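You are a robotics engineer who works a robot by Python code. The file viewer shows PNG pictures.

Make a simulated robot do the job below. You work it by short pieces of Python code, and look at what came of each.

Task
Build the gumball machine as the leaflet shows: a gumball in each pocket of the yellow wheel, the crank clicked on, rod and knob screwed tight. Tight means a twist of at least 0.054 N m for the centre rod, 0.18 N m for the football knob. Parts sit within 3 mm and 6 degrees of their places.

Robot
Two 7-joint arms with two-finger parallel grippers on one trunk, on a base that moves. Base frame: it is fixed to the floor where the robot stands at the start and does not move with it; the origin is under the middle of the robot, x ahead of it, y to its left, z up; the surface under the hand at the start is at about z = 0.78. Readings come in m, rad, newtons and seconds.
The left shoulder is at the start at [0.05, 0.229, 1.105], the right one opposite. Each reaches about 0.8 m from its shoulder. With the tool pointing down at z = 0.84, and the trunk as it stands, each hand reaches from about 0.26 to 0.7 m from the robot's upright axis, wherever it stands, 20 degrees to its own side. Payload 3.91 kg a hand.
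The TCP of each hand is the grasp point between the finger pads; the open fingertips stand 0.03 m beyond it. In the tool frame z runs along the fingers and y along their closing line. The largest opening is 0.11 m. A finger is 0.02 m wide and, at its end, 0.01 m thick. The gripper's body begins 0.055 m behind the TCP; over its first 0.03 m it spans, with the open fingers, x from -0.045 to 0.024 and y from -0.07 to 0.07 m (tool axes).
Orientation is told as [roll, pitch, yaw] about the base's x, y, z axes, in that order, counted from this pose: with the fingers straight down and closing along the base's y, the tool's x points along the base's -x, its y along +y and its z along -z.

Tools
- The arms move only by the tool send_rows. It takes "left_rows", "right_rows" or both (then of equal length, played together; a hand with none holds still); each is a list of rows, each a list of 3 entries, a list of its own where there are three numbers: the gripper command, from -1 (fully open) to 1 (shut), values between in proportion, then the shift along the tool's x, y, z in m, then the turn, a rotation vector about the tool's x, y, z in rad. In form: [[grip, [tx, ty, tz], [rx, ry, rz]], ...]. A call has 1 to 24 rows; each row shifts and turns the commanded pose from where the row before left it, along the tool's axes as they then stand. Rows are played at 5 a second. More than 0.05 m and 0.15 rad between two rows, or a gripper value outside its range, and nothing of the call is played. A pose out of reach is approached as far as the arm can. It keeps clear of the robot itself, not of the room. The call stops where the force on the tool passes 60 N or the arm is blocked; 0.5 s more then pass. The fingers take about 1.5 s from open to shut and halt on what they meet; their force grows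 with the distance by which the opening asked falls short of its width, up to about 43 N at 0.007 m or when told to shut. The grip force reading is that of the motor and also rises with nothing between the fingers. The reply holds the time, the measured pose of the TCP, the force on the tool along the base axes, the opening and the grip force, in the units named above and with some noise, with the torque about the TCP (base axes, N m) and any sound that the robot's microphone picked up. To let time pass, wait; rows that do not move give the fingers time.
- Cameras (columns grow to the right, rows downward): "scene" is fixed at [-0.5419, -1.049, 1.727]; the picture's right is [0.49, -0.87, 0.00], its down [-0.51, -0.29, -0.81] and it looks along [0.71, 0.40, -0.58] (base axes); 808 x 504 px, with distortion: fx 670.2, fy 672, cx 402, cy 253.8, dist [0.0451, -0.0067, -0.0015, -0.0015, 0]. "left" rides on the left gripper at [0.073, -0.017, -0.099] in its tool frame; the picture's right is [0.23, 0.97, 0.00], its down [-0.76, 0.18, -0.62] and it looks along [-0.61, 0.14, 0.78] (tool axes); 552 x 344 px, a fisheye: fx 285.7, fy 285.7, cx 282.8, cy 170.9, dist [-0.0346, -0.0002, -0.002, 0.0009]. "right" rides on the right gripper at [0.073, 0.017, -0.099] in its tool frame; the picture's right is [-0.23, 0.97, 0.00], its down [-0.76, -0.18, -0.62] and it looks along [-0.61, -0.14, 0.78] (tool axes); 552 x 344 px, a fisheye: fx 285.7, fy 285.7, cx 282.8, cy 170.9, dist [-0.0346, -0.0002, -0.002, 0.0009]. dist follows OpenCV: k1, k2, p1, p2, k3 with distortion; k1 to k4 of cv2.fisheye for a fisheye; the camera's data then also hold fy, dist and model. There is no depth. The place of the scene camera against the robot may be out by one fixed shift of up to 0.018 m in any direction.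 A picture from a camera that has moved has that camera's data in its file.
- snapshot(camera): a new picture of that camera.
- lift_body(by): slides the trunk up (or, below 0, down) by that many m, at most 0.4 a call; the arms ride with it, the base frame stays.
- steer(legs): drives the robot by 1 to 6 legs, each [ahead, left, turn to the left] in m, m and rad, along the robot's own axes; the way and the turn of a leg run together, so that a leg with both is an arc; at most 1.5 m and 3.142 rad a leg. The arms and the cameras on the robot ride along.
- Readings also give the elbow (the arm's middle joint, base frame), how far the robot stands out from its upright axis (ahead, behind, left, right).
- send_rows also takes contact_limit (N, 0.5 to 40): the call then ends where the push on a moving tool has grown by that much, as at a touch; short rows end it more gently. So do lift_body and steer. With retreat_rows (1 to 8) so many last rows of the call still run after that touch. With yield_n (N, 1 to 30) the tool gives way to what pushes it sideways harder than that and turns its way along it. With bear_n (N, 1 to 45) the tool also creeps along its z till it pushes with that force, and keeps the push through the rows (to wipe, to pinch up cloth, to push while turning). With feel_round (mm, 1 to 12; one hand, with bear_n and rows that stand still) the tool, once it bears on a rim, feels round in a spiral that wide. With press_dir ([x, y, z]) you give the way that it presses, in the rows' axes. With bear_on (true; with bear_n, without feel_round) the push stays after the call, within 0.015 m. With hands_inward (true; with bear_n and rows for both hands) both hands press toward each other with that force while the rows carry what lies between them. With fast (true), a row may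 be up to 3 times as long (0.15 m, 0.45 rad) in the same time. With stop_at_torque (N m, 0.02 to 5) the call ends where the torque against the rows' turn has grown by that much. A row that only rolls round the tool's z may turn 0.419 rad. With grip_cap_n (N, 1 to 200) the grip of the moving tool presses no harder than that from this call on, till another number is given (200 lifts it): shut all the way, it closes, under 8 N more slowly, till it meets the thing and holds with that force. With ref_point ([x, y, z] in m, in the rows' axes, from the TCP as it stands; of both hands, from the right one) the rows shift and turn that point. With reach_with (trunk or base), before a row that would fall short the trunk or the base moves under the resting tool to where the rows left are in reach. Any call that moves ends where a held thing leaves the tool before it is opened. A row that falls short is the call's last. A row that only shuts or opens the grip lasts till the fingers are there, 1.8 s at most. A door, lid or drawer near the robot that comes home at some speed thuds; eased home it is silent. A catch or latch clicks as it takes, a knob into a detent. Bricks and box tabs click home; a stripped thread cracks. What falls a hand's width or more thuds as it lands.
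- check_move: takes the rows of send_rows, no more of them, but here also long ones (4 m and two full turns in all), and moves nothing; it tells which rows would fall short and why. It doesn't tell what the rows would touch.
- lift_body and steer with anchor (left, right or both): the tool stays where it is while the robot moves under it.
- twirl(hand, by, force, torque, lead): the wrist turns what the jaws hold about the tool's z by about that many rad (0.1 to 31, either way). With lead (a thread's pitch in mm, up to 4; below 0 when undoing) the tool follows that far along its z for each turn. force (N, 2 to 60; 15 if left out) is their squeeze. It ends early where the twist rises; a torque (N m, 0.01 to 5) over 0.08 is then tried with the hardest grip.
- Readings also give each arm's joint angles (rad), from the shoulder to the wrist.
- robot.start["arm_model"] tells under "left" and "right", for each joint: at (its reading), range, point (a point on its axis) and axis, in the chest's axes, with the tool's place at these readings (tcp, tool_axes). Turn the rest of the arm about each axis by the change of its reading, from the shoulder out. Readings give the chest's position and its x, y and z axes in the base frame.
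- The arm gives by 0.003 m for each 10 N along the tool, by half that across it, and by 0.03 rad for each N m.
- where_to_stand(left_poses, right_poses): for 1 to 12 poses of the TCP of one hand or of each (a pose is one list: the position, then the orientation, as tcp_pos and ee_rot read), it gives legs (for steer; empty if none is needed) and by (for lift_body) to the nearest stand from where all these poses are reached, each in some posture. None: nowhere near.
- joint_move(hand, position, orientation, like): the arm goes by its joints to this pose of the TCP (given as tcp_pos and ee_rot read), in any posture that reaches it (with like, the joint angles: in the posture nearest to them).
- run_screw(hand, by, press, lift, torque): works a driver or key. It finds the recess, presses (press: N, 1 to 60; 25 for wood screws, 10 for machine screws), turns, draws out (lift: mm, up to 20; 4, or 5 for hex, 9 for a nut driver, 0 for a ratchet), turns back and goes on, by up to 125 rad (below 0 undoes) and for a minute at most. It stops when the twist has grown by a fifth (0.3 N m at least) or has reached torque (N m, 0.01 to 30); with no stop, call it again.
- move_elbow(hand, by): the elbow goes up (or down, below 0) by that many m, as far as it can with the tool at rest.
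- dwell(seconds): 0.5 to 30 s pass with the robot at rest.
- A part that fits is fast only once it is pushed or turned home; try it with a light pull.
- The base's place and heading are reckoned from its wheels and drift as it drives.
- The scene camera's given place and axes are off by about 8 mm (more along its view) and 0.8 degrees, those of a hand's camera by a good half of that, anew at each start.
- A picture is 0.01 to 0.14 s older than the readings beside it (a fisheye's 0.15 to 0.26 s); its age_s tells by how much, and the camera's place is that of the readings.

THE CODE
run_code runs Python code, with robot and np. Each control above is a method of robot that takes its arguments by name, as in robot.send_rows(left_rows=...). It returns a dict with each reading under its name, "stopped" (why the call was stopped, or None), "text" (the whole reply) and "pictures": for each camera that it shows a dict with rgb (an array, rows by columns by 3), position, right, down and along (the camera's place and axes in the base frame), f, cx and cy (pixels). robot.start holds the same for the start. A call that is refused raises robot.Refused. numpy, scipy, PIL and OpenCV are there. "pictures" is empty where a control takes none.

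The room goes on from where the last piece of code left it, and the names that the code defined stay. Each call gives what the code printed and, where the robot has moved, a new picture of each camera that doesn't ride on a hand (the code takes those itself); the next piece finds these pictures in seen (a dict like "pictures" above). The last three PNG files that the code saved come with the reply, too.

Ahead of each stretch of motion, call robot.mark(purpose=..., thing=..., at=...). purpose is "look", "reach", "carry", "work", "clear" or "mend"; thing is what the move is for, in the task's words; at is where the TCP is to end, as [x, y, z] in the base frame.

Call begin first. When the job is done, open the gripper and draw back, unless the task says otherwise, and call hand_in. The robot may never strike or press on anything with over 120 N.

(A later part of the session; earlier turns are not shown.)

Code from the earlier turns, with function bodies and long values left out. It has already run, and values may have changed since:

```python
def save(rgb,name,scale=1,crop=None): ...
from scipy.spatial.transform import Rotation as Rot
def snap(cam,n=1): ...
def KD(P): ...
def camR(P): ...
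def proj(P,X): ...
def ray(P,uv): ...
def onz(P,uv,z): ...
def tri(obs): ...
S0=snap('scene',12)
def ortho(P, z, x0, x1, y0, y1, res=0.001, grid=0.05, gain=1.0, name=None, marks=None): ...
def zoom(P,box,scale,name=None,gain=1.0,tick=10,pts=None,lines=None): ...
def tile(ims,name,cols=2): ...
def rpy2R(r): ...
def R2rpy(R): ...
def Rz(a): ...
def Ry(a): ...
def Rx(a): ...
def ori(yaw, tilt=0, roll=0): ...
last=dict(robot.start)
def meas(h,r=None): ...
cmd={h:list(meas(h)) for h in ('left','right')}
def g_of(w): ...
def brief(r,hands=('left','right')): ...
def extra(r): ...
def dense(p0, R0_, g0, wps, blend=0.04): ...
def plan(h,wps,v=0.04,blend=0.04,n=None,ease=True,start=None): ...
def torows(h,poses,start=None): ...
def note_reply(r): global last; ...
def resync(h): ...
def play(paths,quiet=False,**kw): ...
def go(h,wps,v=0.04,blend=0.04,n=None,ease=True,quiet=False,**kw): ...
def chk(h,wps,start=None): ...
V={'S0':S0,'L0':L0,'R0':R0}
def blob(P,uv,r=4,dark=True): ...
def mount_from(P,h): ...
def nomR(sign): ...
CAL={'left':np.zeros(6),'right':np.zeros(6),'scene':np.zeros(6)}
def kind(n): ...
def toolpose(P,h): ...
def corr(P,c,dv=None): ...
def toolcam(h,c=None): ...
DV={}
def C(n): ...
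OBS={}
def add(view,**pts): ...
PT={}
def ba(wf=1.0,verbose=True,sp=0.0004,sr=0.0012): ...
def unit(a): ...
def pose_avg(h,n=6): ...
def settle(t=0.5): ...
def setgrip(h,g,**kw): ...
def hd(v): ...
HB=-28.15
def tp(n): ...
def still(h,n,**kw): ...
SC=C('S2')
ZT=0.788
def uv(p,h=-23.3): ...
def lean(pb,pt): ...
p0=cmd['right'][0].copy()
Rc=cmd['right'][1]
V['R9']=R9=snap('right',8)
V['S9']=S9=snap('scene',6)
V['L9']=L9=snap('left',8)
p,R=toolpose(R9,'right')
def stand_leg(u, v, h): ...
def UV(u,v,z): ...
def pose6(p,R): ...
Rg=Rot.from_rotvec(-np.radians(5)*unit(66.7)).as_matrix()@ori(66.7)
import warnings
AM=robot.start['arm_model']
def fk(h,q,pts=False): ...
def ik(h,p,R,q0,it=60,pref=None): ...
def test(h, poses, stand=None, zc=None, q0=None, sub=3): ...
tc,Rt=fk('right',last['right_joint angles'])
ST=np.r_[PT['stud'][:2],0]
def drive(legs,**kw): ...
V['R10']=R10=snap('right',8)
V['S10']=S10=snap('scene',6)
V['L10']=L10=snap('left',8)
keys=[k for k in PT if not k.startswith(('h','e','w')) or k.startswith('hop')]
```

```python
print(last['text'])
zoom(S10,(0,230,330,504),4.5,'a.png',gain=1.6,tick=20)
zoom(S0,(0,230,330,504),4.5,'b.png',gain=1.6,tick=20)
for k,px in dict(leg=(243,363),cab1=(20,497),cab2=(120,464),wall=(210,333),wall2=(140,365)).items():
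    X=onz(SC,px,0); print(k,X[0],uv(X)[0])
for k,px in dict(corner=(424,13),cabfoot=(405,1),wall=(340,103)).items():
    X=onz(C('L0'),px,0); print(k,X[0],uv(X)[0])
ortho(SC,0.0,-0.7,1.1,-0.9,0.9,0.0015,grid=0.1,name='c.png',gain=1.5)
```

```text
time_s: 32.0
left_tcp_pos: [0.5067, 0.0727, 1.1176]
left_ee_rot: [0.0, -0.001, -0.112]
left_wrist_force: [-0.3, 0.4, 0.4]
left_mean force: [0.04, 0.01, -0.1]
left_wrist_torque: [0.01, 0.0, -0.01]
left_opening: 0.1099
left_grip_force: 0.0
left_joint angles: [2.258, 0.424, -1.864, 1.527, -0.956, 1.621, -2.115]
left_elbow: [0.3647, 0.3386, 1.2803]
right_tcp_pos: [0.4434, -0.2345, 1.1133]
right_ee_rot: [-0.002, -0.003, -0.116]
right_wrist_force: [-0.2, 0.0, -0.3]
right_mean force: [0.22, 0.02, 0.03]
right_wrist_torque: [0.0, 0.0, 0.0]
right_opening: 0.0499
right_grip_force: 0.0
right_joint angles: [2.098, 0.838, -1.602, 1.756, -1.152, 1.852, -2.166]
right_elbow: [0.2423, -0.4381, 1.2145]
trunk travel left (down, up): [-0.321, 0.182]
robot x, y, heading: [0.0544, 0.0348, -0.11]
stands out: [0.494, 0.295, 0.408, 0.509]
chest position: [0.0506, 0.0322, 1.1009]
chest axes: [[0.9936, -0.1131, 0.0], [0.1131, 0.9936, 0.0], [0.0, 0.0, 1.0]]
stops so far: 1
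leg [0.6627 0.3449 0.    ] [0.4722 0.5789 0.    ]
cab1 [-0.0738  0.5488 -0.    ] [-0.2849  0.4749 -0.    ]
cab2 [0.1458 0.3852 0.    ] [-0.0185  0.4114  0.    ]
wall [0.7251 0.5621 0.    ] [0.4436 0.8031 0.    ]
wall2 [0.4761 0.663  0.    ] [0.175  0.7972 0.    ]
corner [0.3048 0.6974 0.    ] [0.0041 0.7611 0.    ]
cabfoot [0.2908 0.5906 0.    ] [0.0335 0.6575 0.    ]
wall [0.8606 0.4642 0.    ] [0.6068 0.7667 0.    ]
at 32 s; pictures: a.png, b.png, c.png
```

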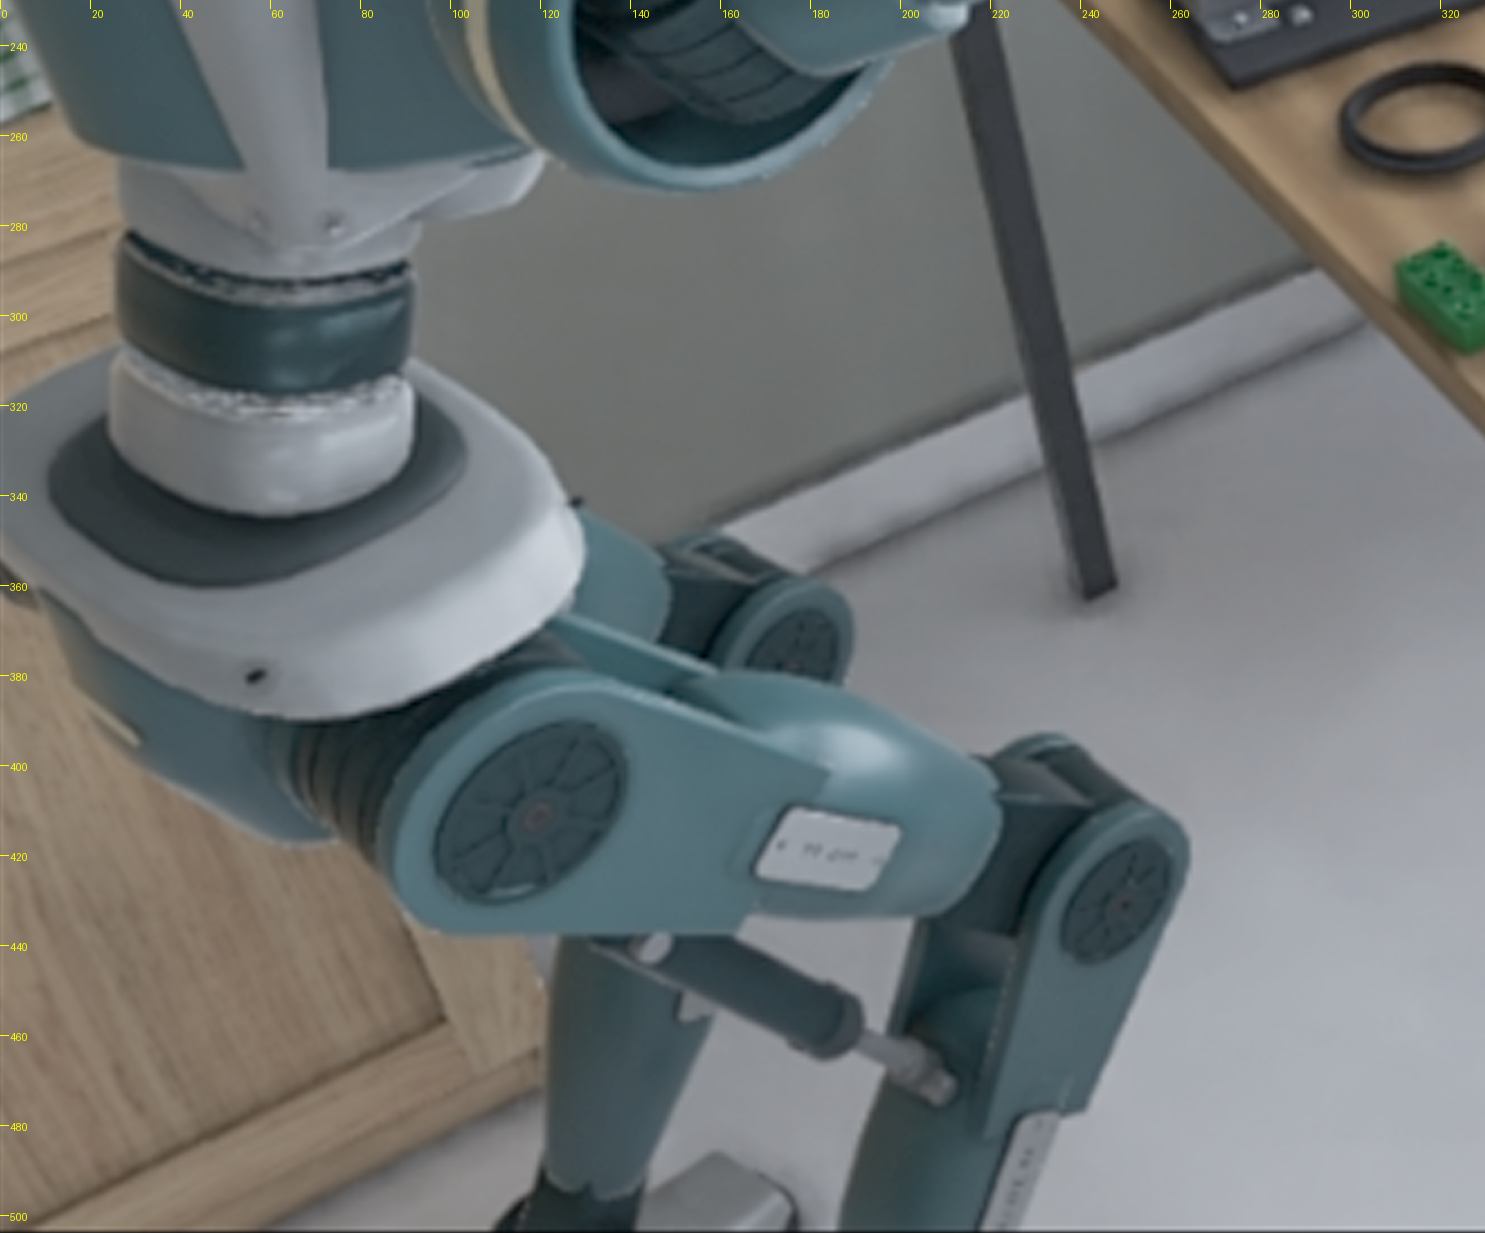

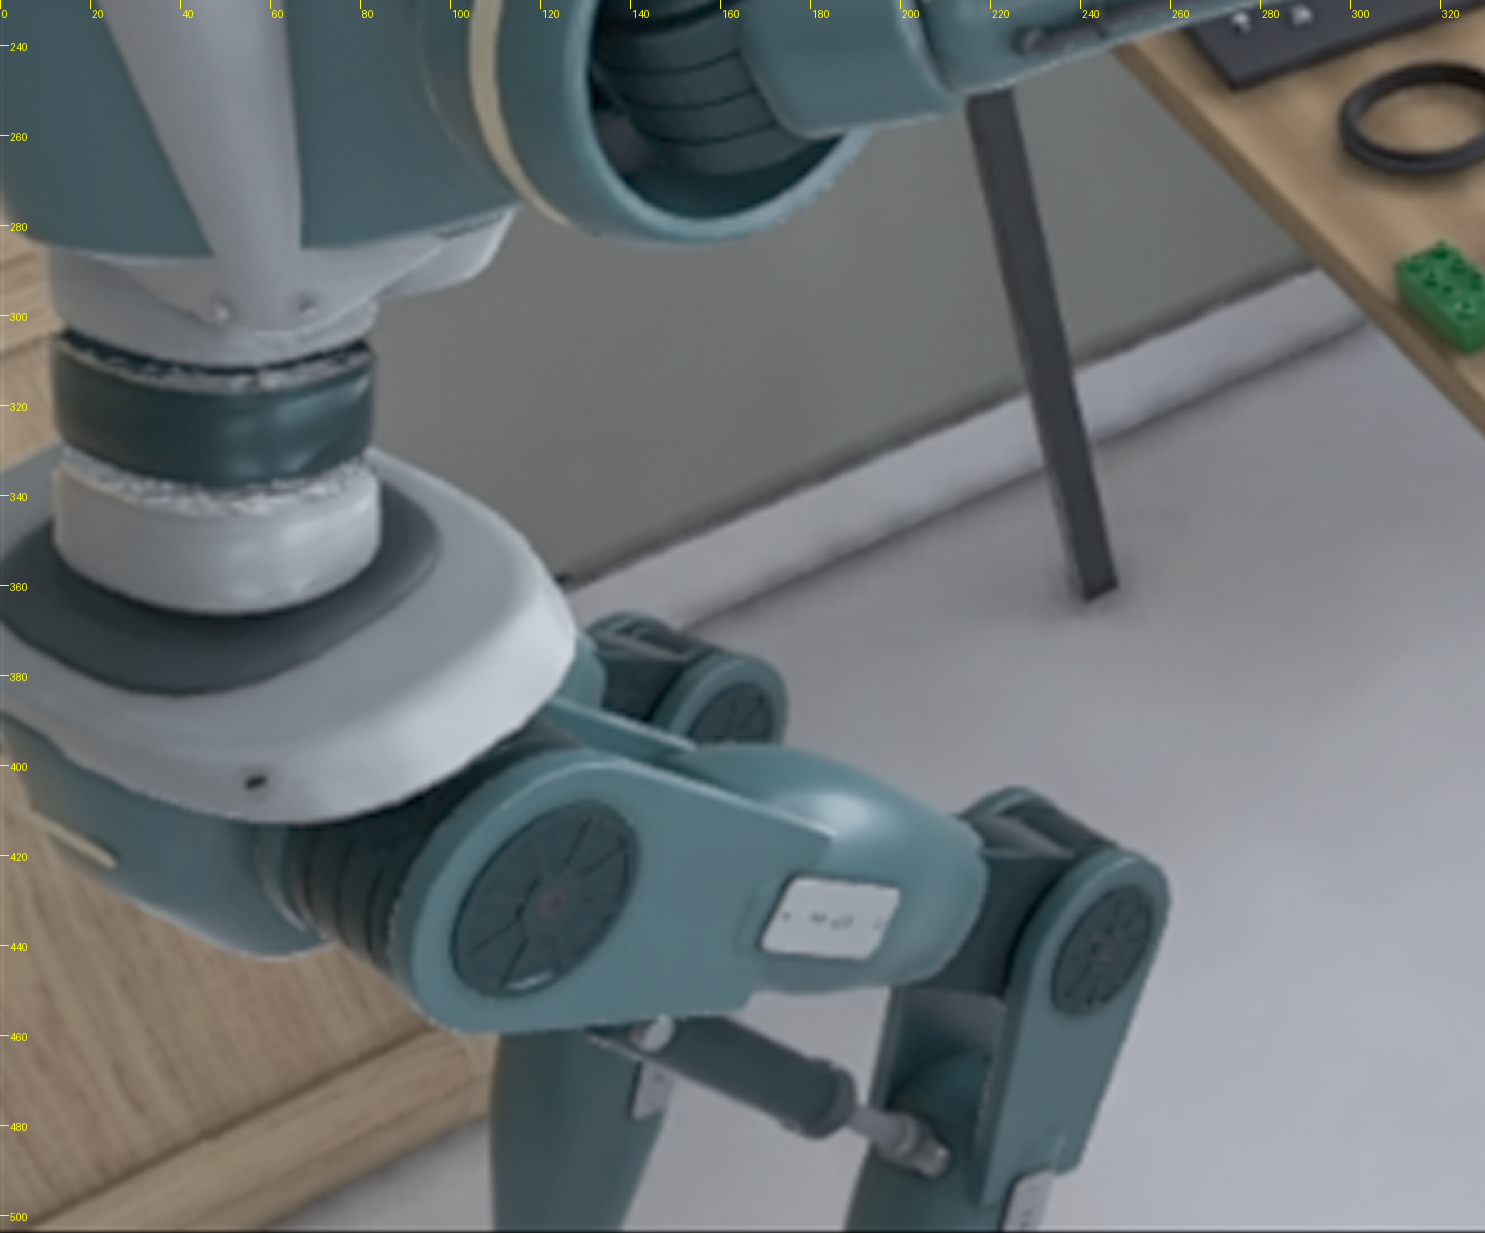

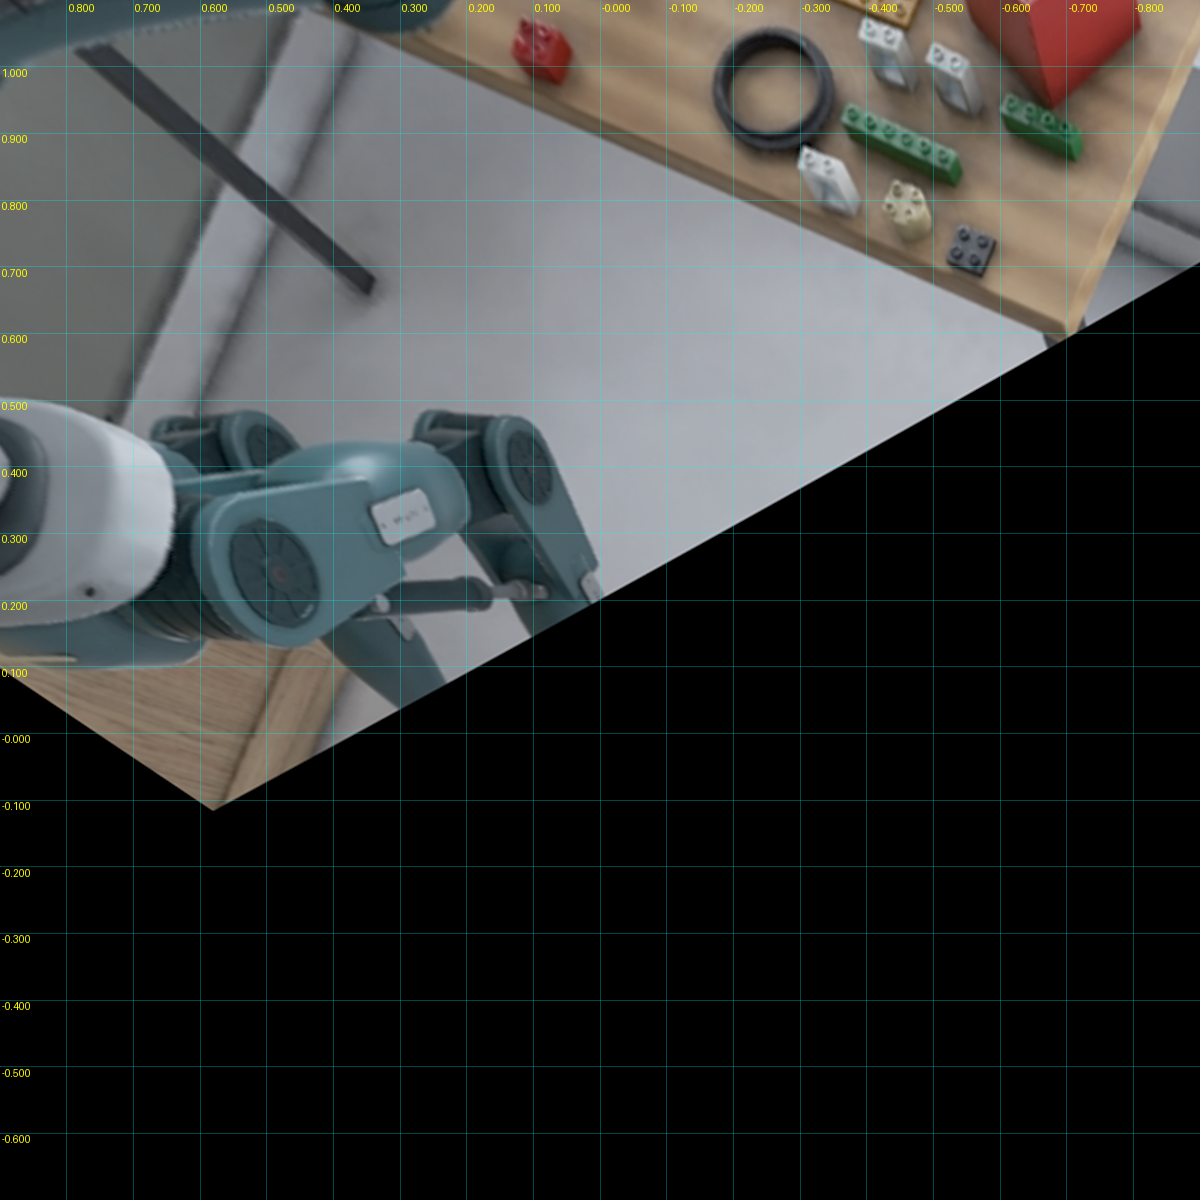

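```python
for st in ((0.17,0.04,-12),(0.20,0.04,-12),(0.20,0.04,-23.3)):
    print(st)
    test('left',[(UV(0.70,0.417,0.95),Rg),(UV(0.741,0.417,0.815),Rg),(UV(0.70,0.417,0.95),Rg),(ST+[0,0,0.95]-0.02*unit(-80),ori(-80,90,180)),(ST+[0,0,0.92]-0.02*unit(-80),ori(-80,90,180))],st)
    test('right',[(ST+[0,0,1.16],ori(0)),(ST+[0,0,1.09],ori(0))],st)
```

```text
(0.17, 0.04, -12)
left [0.808 0.106 0.95 ] q [ 1.75  0.64 -1.78  1.17 -1.43  1.45 -1.25] err 0.0mm 0.0deg elbow [0.39 0.49 1.15]
left [0.846 0.09  0.815] q [ 1.42  0.45 -1.64  0.8  -1.59  1.29 -1.41] err 0.0mm 0.0deg elbow [0.43 0.44 1.06]
left [0.808 0.106 0.95 ] q [ 1.7   0.65 -1.68  1.17 -1.49  1.49 -1.25] err 0.0mm 0.0deg elbow [0.39 0.49 1.14]
left [ 0.55  -0.067  0.95 ] q [ 0.53  0.98 -1.    2.25 -1.    0.11 -1.2 ] err 0.0mm 0.0deg elbow [0.23 0.54 0.95]
left [ 0.55  -0.067  0.92 ] q [ 0.35  0.91 -0.87  2.18 -0.99  0.2  -1.31] err 0.0mm 0.0deg elbow [0.21 0.52 0.92]
right [ 0.554 -0.086  1.16 ] q [ 2.3   0.15 -1.71  1.43 -0.85  1.66 -2.08] err 0.0mm 0.0deg elbow [ 0.5  -0.15  1.31]
right [ 0.554 -0.086  1.09 ] q [ 2.17  0.18 -1.72  1.59 -0.98  1.54 -1.99] err 0.0mm 0.0deg elbow [ 0.52 -0.16  1.28]
(0.2, 0.04, -12)
left [0.808 0.106 0.95 ] q [ 1.77  0.74 -1.78  1.35 -1.45  1.45 -1.18] err 0.0mm 0.0deg elbow [0.4  0.51 1.15]
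left [0.846 0.09  0.815] q [ 1.43  0.58 -1.66  1.04 -1.62  1.29 -1.29] err 0.0mm 0.0deg elbow [0.44 0.48 1.06]
left [0.808 0.106 0.95 ] q [ 1.71  0.75 -1.69  1.35 -1.5   1.49 -1.17] err 0.0mm 0.0deg elbow [0.4  0.51 1.14]
left [ 0.55  -0.067  0.95 ] q [ 0.42  1.04 -0.95  2.34 -1.06  0.08 -1.17] err 0.0mm 0.0deg elbow [0.23 0.54 0.95]
left [ 0.55  -0.067  0.92 ] q [ 0.22  0.95 -0.8   2.27 -1.05  0.18 -1.3 ] err 0.0mm 0.0deg elbow [0.21 0.52 0.92]
right [ 0.554 -0.086  1.16 ] q [ 2.33  0.16 -1.67  1.52 -0.83  1.64 -2.  ] err 0.0mm 0.0deg elbow [ 0.52 -0.16  1.32]
right [ 0.554 -0.086  1.09 ] q [ 2.2   0.18 -1.69  1.68 -0.96  1.52 -1.91] err 0.0mm 0.0deg elbow [ 0.55 -0.16  1.28]
(0.2, 0.04, -23.3)
left [0.808 0.106 0.95 ] q [ 1.8   1.09 -1.77  1.57 -1.51  1.49 -1.1 ] err 0.0mm 0.0deg elbow [0.41 0.54 1.14]
left [0.846 0.09  0.815] q [ 1.4   0.94 -1.63  1.32 -1.65  1.27 -1.18] err 0.0mm 0.0deg elbow [0.45 0.51 1.07]
left [0.808 0.106 0.95 ] q [ 1.7   1.1  -1.64  1.57 -1.55  1.54 -1.1 ] err 0.0mm 0.0deg elbow [0.41 0.54 1.12]
left [ 0.55  -0.067  0.95 ] q [-0.26  1.1  -0.33  2.47 -0.95  0.09 -1.37] err 0.0mm 0.0deg elbow [0.23 0.54 0.96]
left [ 0.55  -0.067  0.92 ] q [-0.34  0.97 -0.3   2.39 -0.98  0.19 -1.46] err 0.0mm 0.0deg elbow [0.21 0.52 0.93]
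right [ 0.554 -0.086  1.16 ] q [ 2.31 -0.06 -1.62  1.33 -0.83  1.65 -2.14] err 0.0mm 0.0deg elbow [ 0.48 -0.15  1.31]
right [ 0.554 -0.086  1.09 ] q [ 2.18 -0.03 -1.65  1.5  -0.96  1.53 -2.05] err 0.0mm 0.0deg elbow [ 0.5  -0.16  1.28]
at 32 s; pictures: none, as the robot has not moved
```

```python
for h in cmd: resync(h)
r=drive([stand_leg(0.185,0.035,-12)])
settle()
V['R11']=R11=snap('right',8); V['S11']=S11=snap('scene',6); V['L11']=L11=snap('left',8)
zoom(L11,(0,0,552,344),2.8,'a.png',tick=20,pts=proj(C('L11'),[PT[k] for k in keys]))
zoom(R11,(0,0,552,344),2.8,'b.png',tick=20,pts=proj(C('R11'),[PT[k] for k in keys]))
```

```text
> stops so far: 1
t=33.7 stop=None
 left p=[ 0.6354 -0.0487  1.1171] rpy=[  0.   -0.1 -12.1] F=[0.0, 0.6, 1.3] T=[0.02, -0.01, -0.02] open=0.1099 gf=0.2 q=[ 2.26  0.42 -1.86  1.53 -0.96  1.62 -2.12]
 right p=[ 0.5412 -0.3475  1.1142] rpy=[ -0.1  -0.2 -12.5] F=[0.4, 0.2, -0.6] T=[0.02, -0.01, 0.0] open=0.0499 gf=0.0 q=[ 2.1   0.84 -1.6   1.76 -1.15  1.85 -2.17]
base [0.1791, -0.0452, -0.215] [0.1824 0.0293 0.    ] -12.3185925953127 chest [0.1783, -0.0427, 1.1008] [0.494, 0.295, 0.408, 0.509]
  err left [ 2.5  6.2 -0.5] [-0.01 -0.06  0.34]
  err right [3.5 6.3 0.9] [-0.01 -0.06  0.17]
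at 34 s; pictures: scene, a.png, b.png
```

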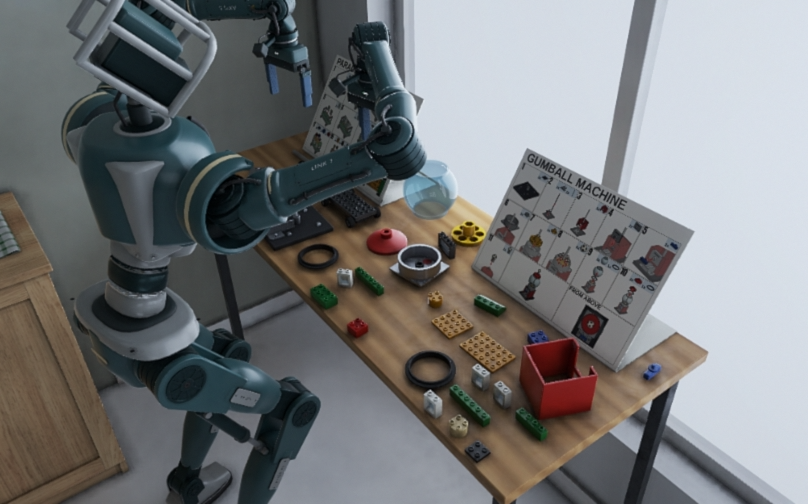

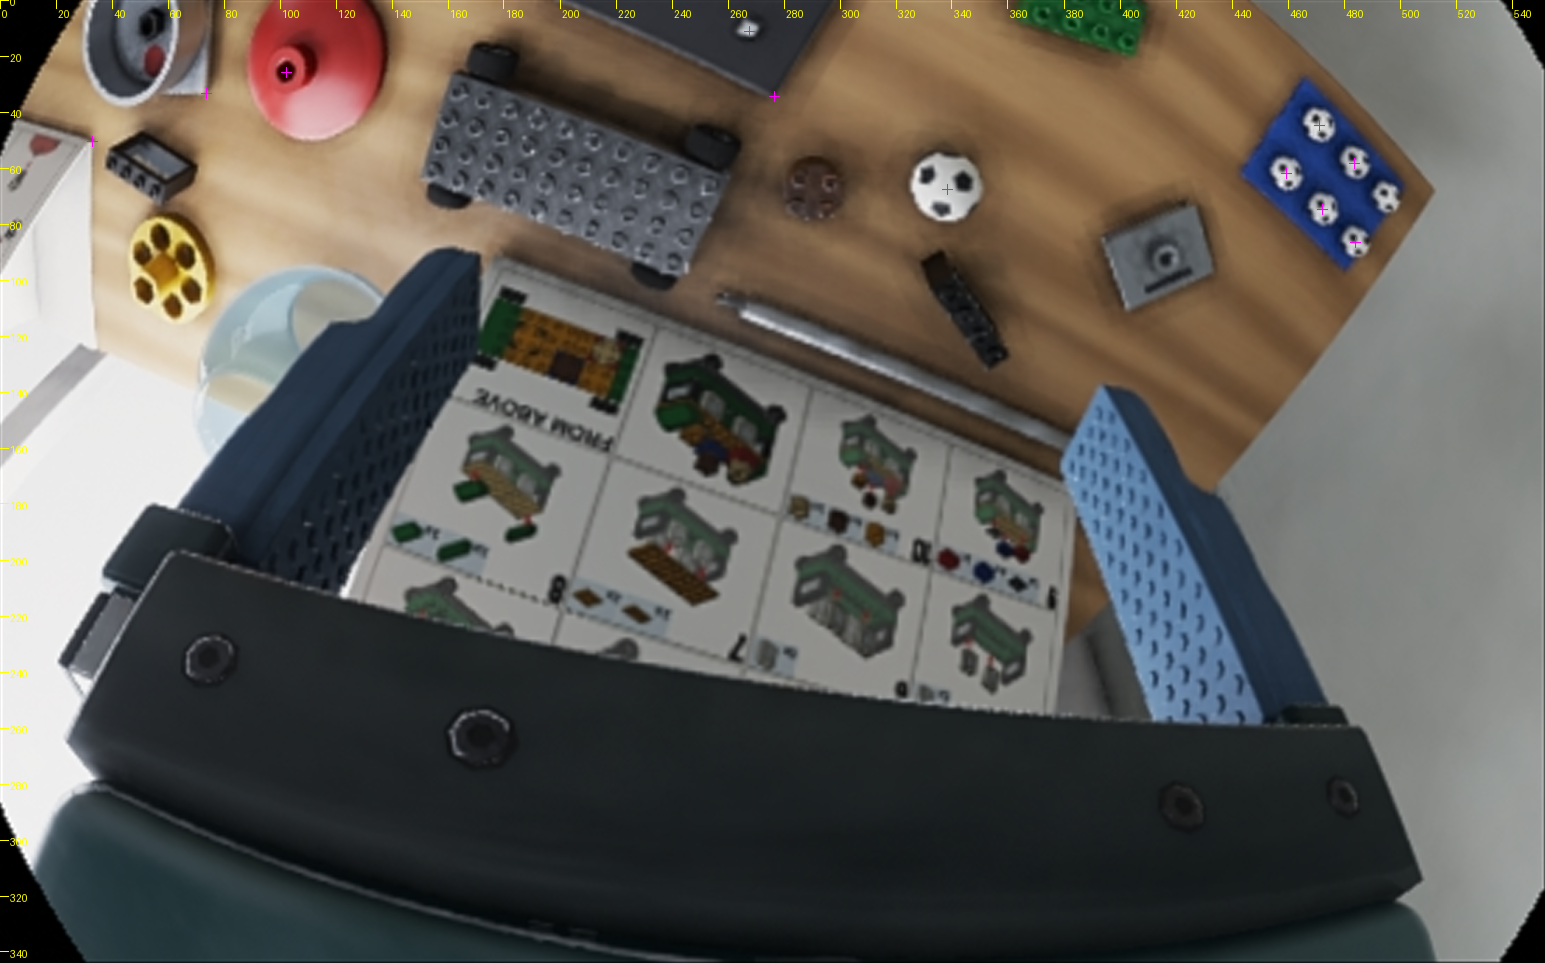

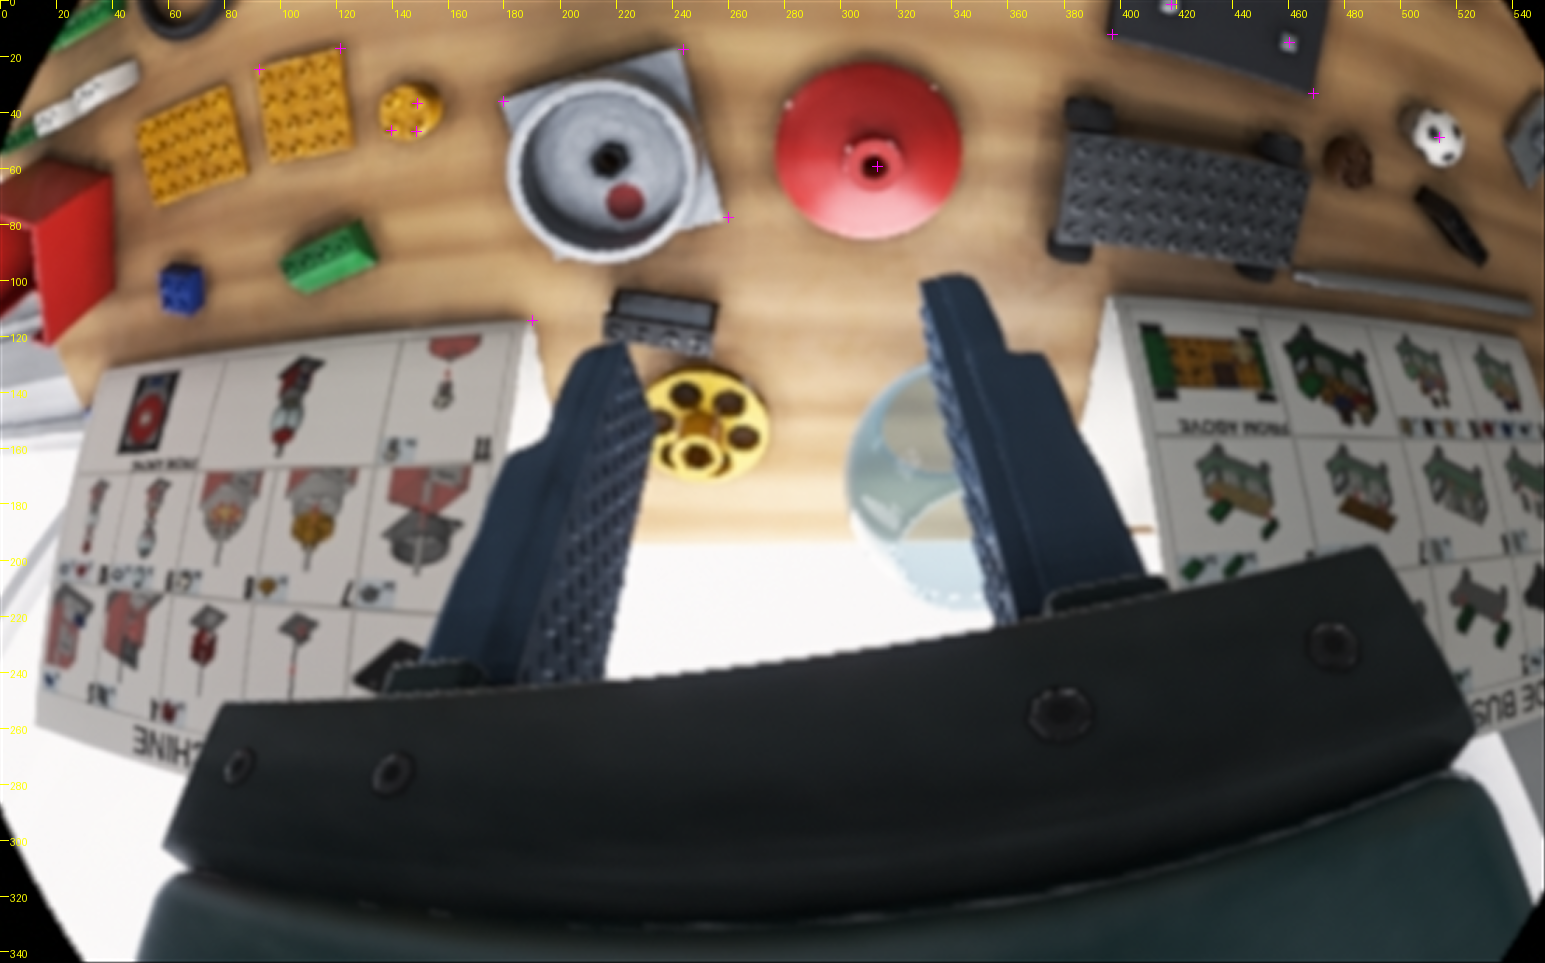

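```python
for h in cmd: resync(h)
def getpick(n,**pts): add(n,**pts)
add('L10',pinL=(214,24),pFR=(164.3,20),pFL=(208.6,43.6),pBR=(143.8,63),pBL=(185,85.7),boss=(171.2,56),cFL=(194.3,105),knob=(244.6,137.1),g1=(388.2,112.7),g2=(403.4,124.3),g4=(373.4,129),lid=(60.2,85.8))
add('L11',pBL=(267,10.4),cFL=(276,34),knob=(338,66.8),g1=(471,44.3),g2=(483.6,57.9),g4=(459.3,61.8),g5=(472.3,74.6),g6=(484,86.4),lid=(102,25.4))
a=onz(C('L11'),[(256,105),(265,110.5),(378,155.5)],ZT+0.0065); print(uv(a))
tile([zoom(L11,(245,80,400,180),5,gain=1.4),zoom(L11,(385,60,445,120),11,gain=1.4),zoom(L10,(175,150,320,230),5,gain=1.4),zoom(R11,(170,10,270,100),7,gain=1.0)],'b.png')
hov=UV(0.741,0.417,0.815)-Rg[:,2]*0.08
chk('left',[(hov,Rg),(UV(0.741,0.417,0.815),Rg)])
r=go('left',[(hov+[0,0,0.06]-0.03*unit(-23.3),Rg,g_of(0.045)),(hov,Rg,g_of(0.04))],v=0.045)
settle()
V['L12']=L12=snap('left',8)
zoom(L12,(0,0,552,344),2.8,'a.png',tick=20,gain=1.3)
p,R=toolpose(L12,'left'); print(p,uv(p),np.degrees(R2rpy(R)))
```

```text
[[0.7377 0.2196 0.7945]
 [0.7411 0.237  0.7945]
 [0.7357 0.4638 0.7945]]
every row is in reach
  > left joints allow a turn about the tool's z of: [1.571, -4.363]
  > stops so far: 1
t=37.3 stop=None
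 left p=[0.8399 0.0933 0.893 ] rpy=[-4.9  0.  66.8] F=[0.7, -0.4, 0.2] T=[0.02, -0.03, -0.02] open=0.0408 gf=0.1 q=[ 1.81  0.51 -2.17  1.02 -1.15  1.21 -1.38]
  err left [ 0.8  0.6 -1.7] [0.05 0.12 0.11]
[0.8392 0.0925 0.8926] [[0.7342 0.4169 0.8926]] [-5.0117 -0.2514 66.6527]
at 38 s; pictures: scene, b.png, a.png
```

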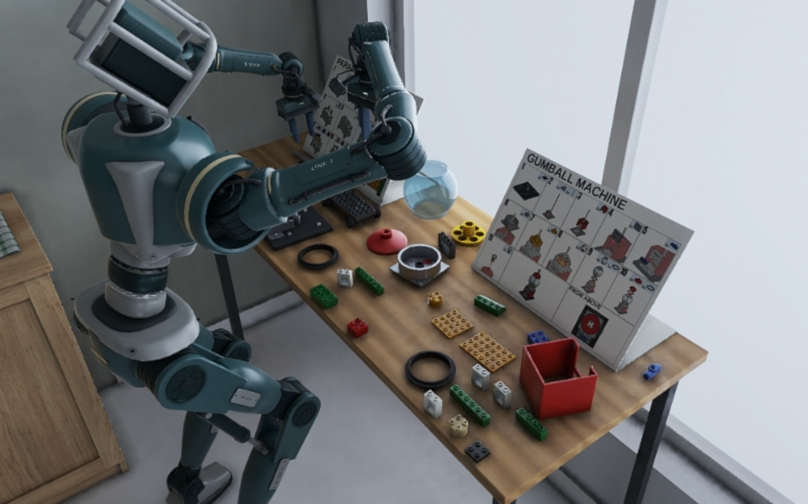

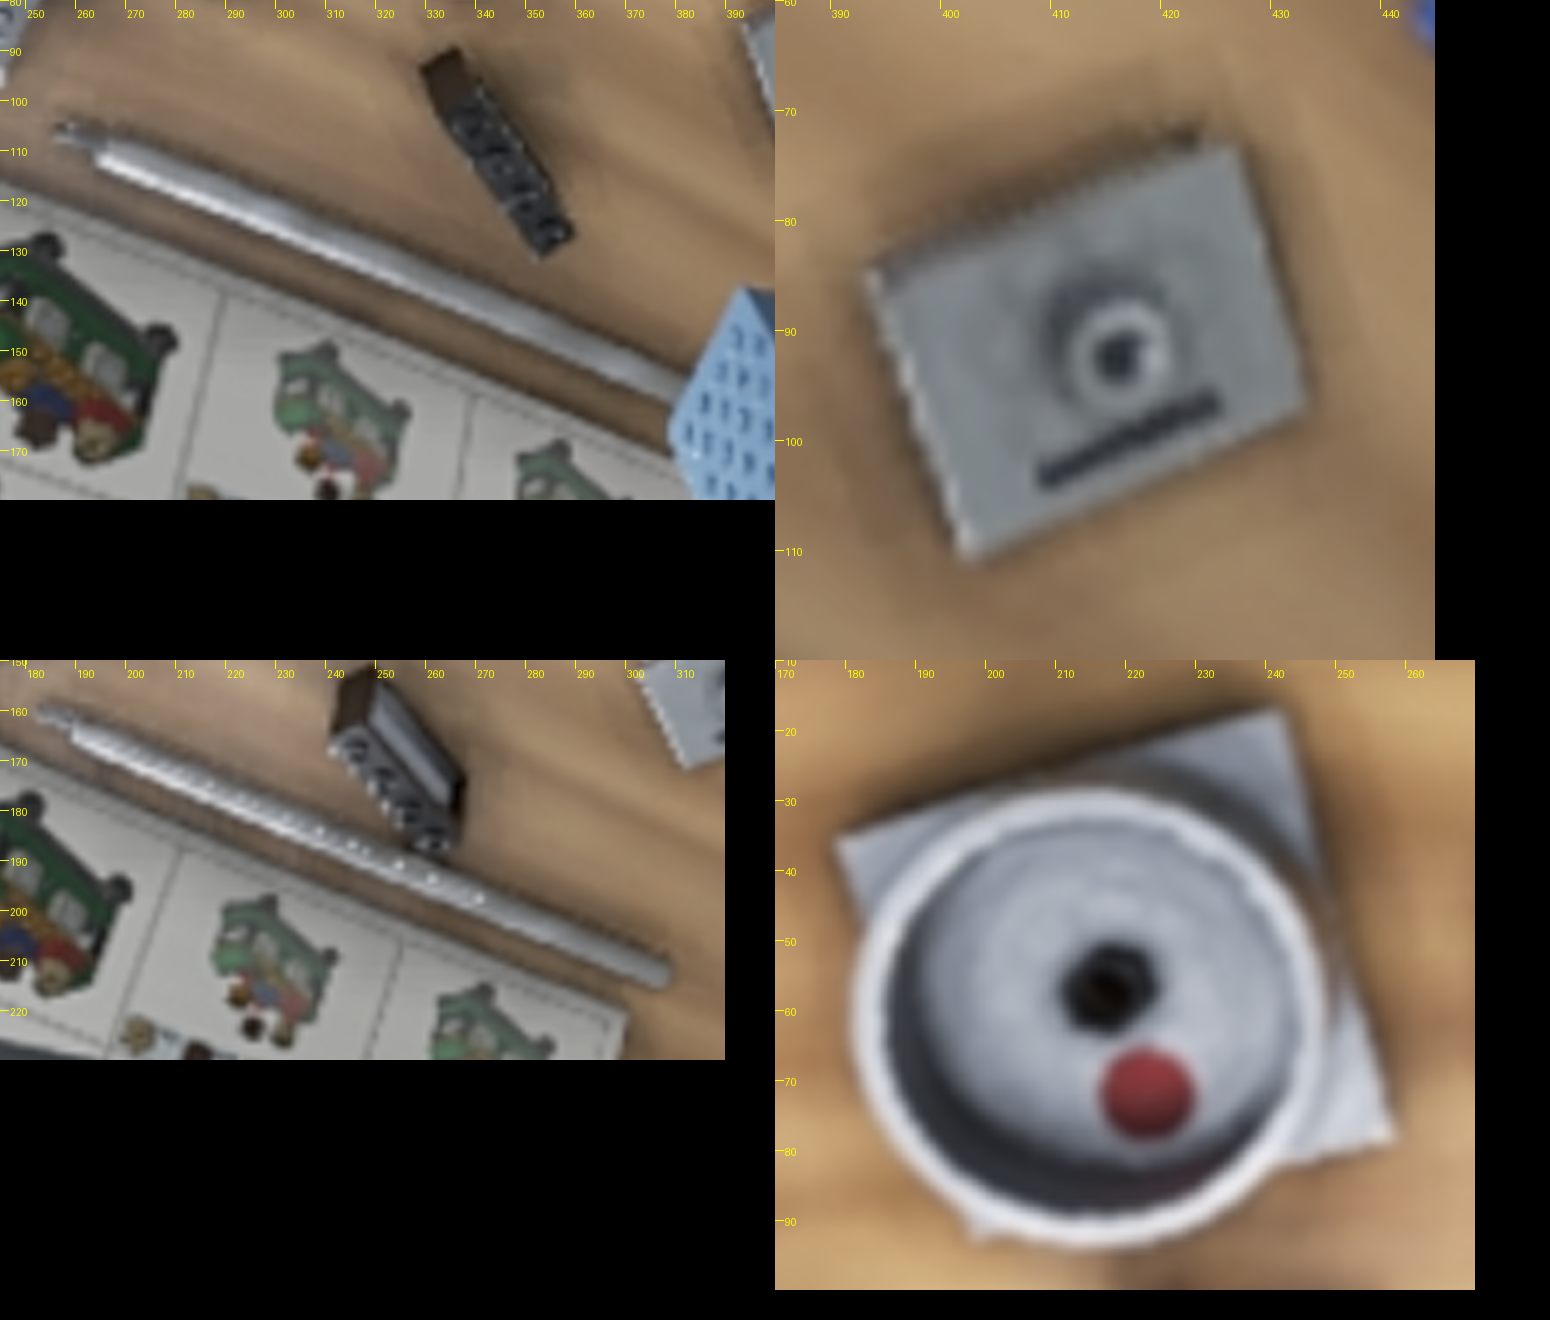

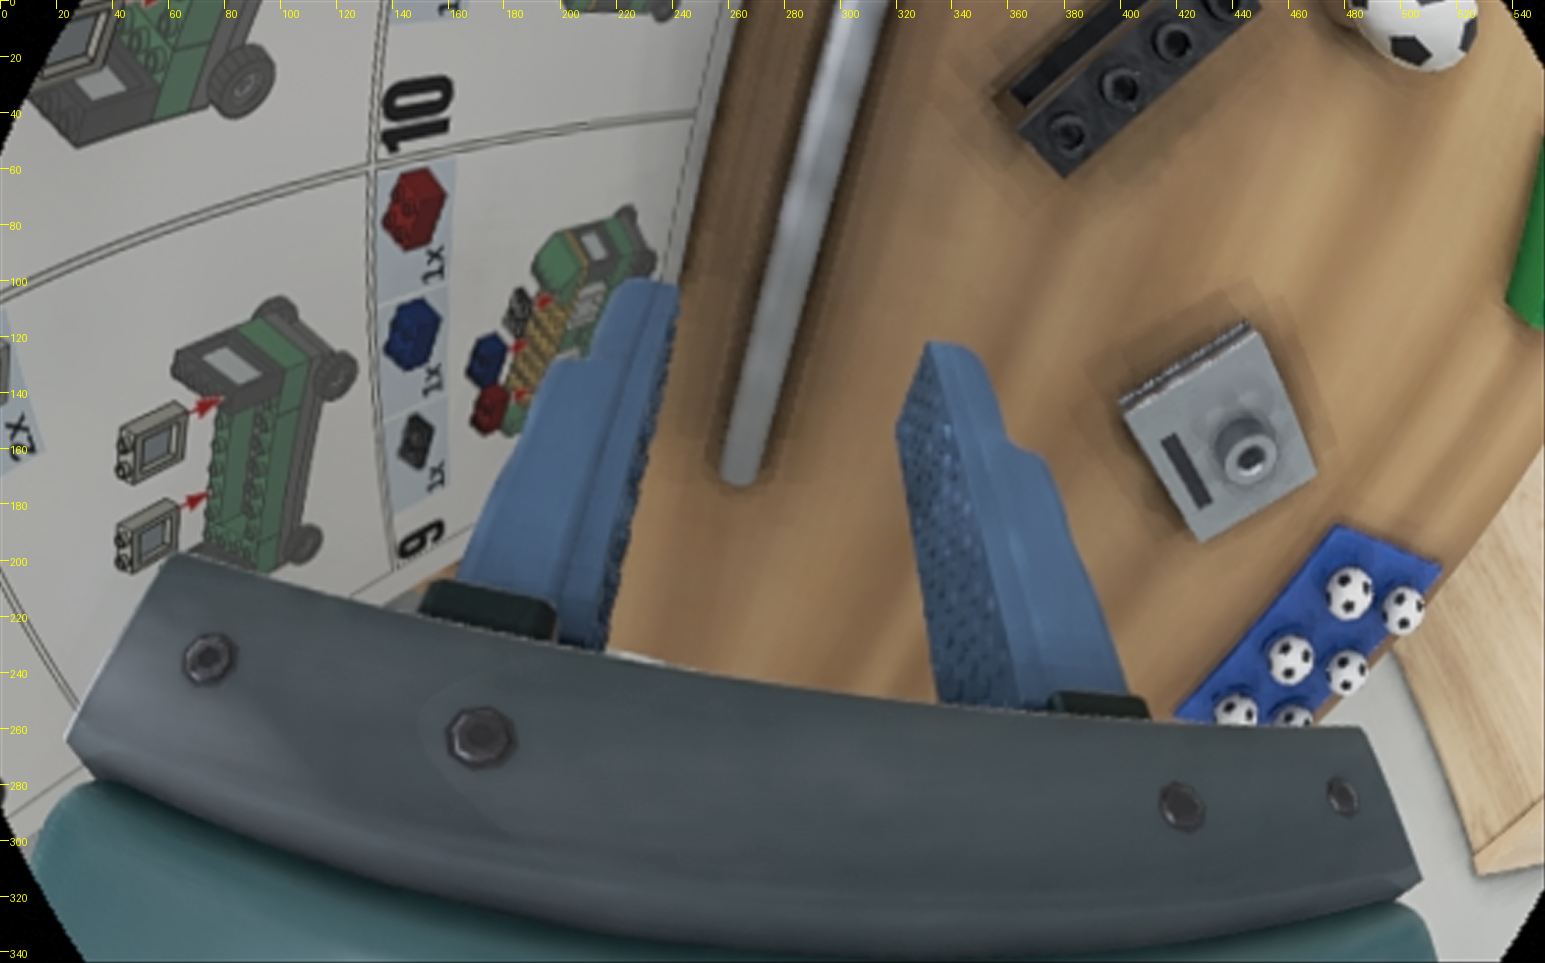

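```python
add('L12',g4=(482,211.5),g1=(501,218),g5=(460.5,235.5),g2=(481,240),cpA=(401,147.5),cpB=(448,119),cpC=(470.5,169),cpD=(429,194),cpH=(446.8,163.6))
add('L11',cpA=(402,111),cpB=(393.2,85.2),cpC=(427,73),cpD=(433.5,97),cpH=(416,92.5))
add('L0',cpA=(279.7,194.2),cpB=(271.2,176),cpC=(303,166),cpD=(311,185.8),cpH=(290.3,183.2))
add('L10',cpH=(323.7,157.3),cpA=(312.3,171.8),cpD=(344.5,159.8))
ba(wf=0.01,sp=0.001,sr=0.0015)
for k in ('cpA','cpB','cpC','cpD','cpH','g1','g2','g4','g5','g6','knob','stud'): print(k,PT[k],uv(PT[k])[0])
zoom(L12,(230,0,340,190),7,'a.png',gain=1.3)
zoom(L12,(385,105,485,205),10,'b.png',gain=1.3)
```

```text
rms 1.5943892793382108
R0 cFR [0.2 1.5]
L0 cpC [0.9 1.3]
L11 cpB [0.6 1.8]
Fright (0.01, -0.055, 0.03) [ 7.2 -7.8]
Fright (-0.01, -0.055, 0.03) [ 6.7 -6.2]
Fright (0.01, 0.055, 0.03) [-4.3 -5.1]
Fright (-0.01, 0.055, 0.03) [-2.6 -4.9]
Fleft (0.01, -0.055, 0.03) [ 7.9 -4.8]
Fleft (-0.01, -0.055, 0.03) [ 6.4 -4.5]
Fleft (0.01, 0.055, 0.03) [-10.6  -8.7]
Fleft (-0.01, 0.055, 0.03) [-6.5 -7.8]
Fright (0.01, -0.0268, 0.03) [ 5.7 -6.7]
Fright (-0.01, -0.0268, 0.03) [ 6.  -6.7]
Fright (0.01, 0.0268, 0.03) [-1.4 -6.2]
left [0.5 3.2 2.9] [-0.   -0.15 -0.22]
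right [0.5 3.9 3.1] [ 0.01  0.19 -0.35]
scene [-6.1  1.9 -8.3] [ 0.11 -0.79  0.51]
L0 [-0.1 -0.2  0.1] [-0.02  0.01 -0.02]
L10 [ 0.3  0.3 -0.1] [ 0.02 -0.01 -0.  ]
L11 [ 0.   0.3 -0.4] [-0.01  0.    0.04]
L12 [0.3 0.2 0.4] [ 0.01 -0.01 -0.  ]
R0 [-0.5  0.4 -0.1] [ 0.03  0.   -0.02]
R1 [0.6 1.2 0.6] [-0.02 -0.01  0.07]
R2 [-0.2 -0.4 -0.6] [ 0.01 -0.02 -0.04]
R3 [-0.5 -0.3 -0. ] [0.02 0.02 0.06]
R5 [ 0.5 -0.1  0.1] [ 0.01 -0.02 -0.03]
R6 [-0.  -0.7  0.6] [-0.02 -0.   -0.  ]
R8 [-0.4 -0.5 -0.5] [-0.01  0.02  0.  ]
cpA [0.7604 0.1573 0.7995] [0.6362 0.4453 0.7995]
cpB [0.7186 0.1331 0.7978] [0.6073 0.4065 0.7978]
cpC [0.6847 0.1872 0.7989] [0.5549 0.4428 0.7989]
cpD [0.7263 0.213  0.7991] [0.5828 0.4829 0.7991]
cpH [0.7191 0.17   0.8095] [0.5932 0.4406 0.8095]
g1 [0.617  0.2642 0.8022] [0.4621 0.4867 0.8022]
g2 [0.6342 0.3007 0.802 ] [0.4636 0.527  0.802 ]
g4 [0.653  0.2468 0.8023] [0.5021 0.485  0.8023]
g5 [0.6709 0.2836 0.8019] [0.5041 0.5258 0.8019]
g6 [0.6878 0.3192 0.803 ] [0.5054 0.5652 0.803 ]
knob [0.6858 0.0309 0.822 ] [0.6177 0.2996 0.822 ]
stud [ 0.5534 -0.0875  0.8335] [0.5429 0.1386 0.8335]
at 38 s; pictures: a.png, b.png
```

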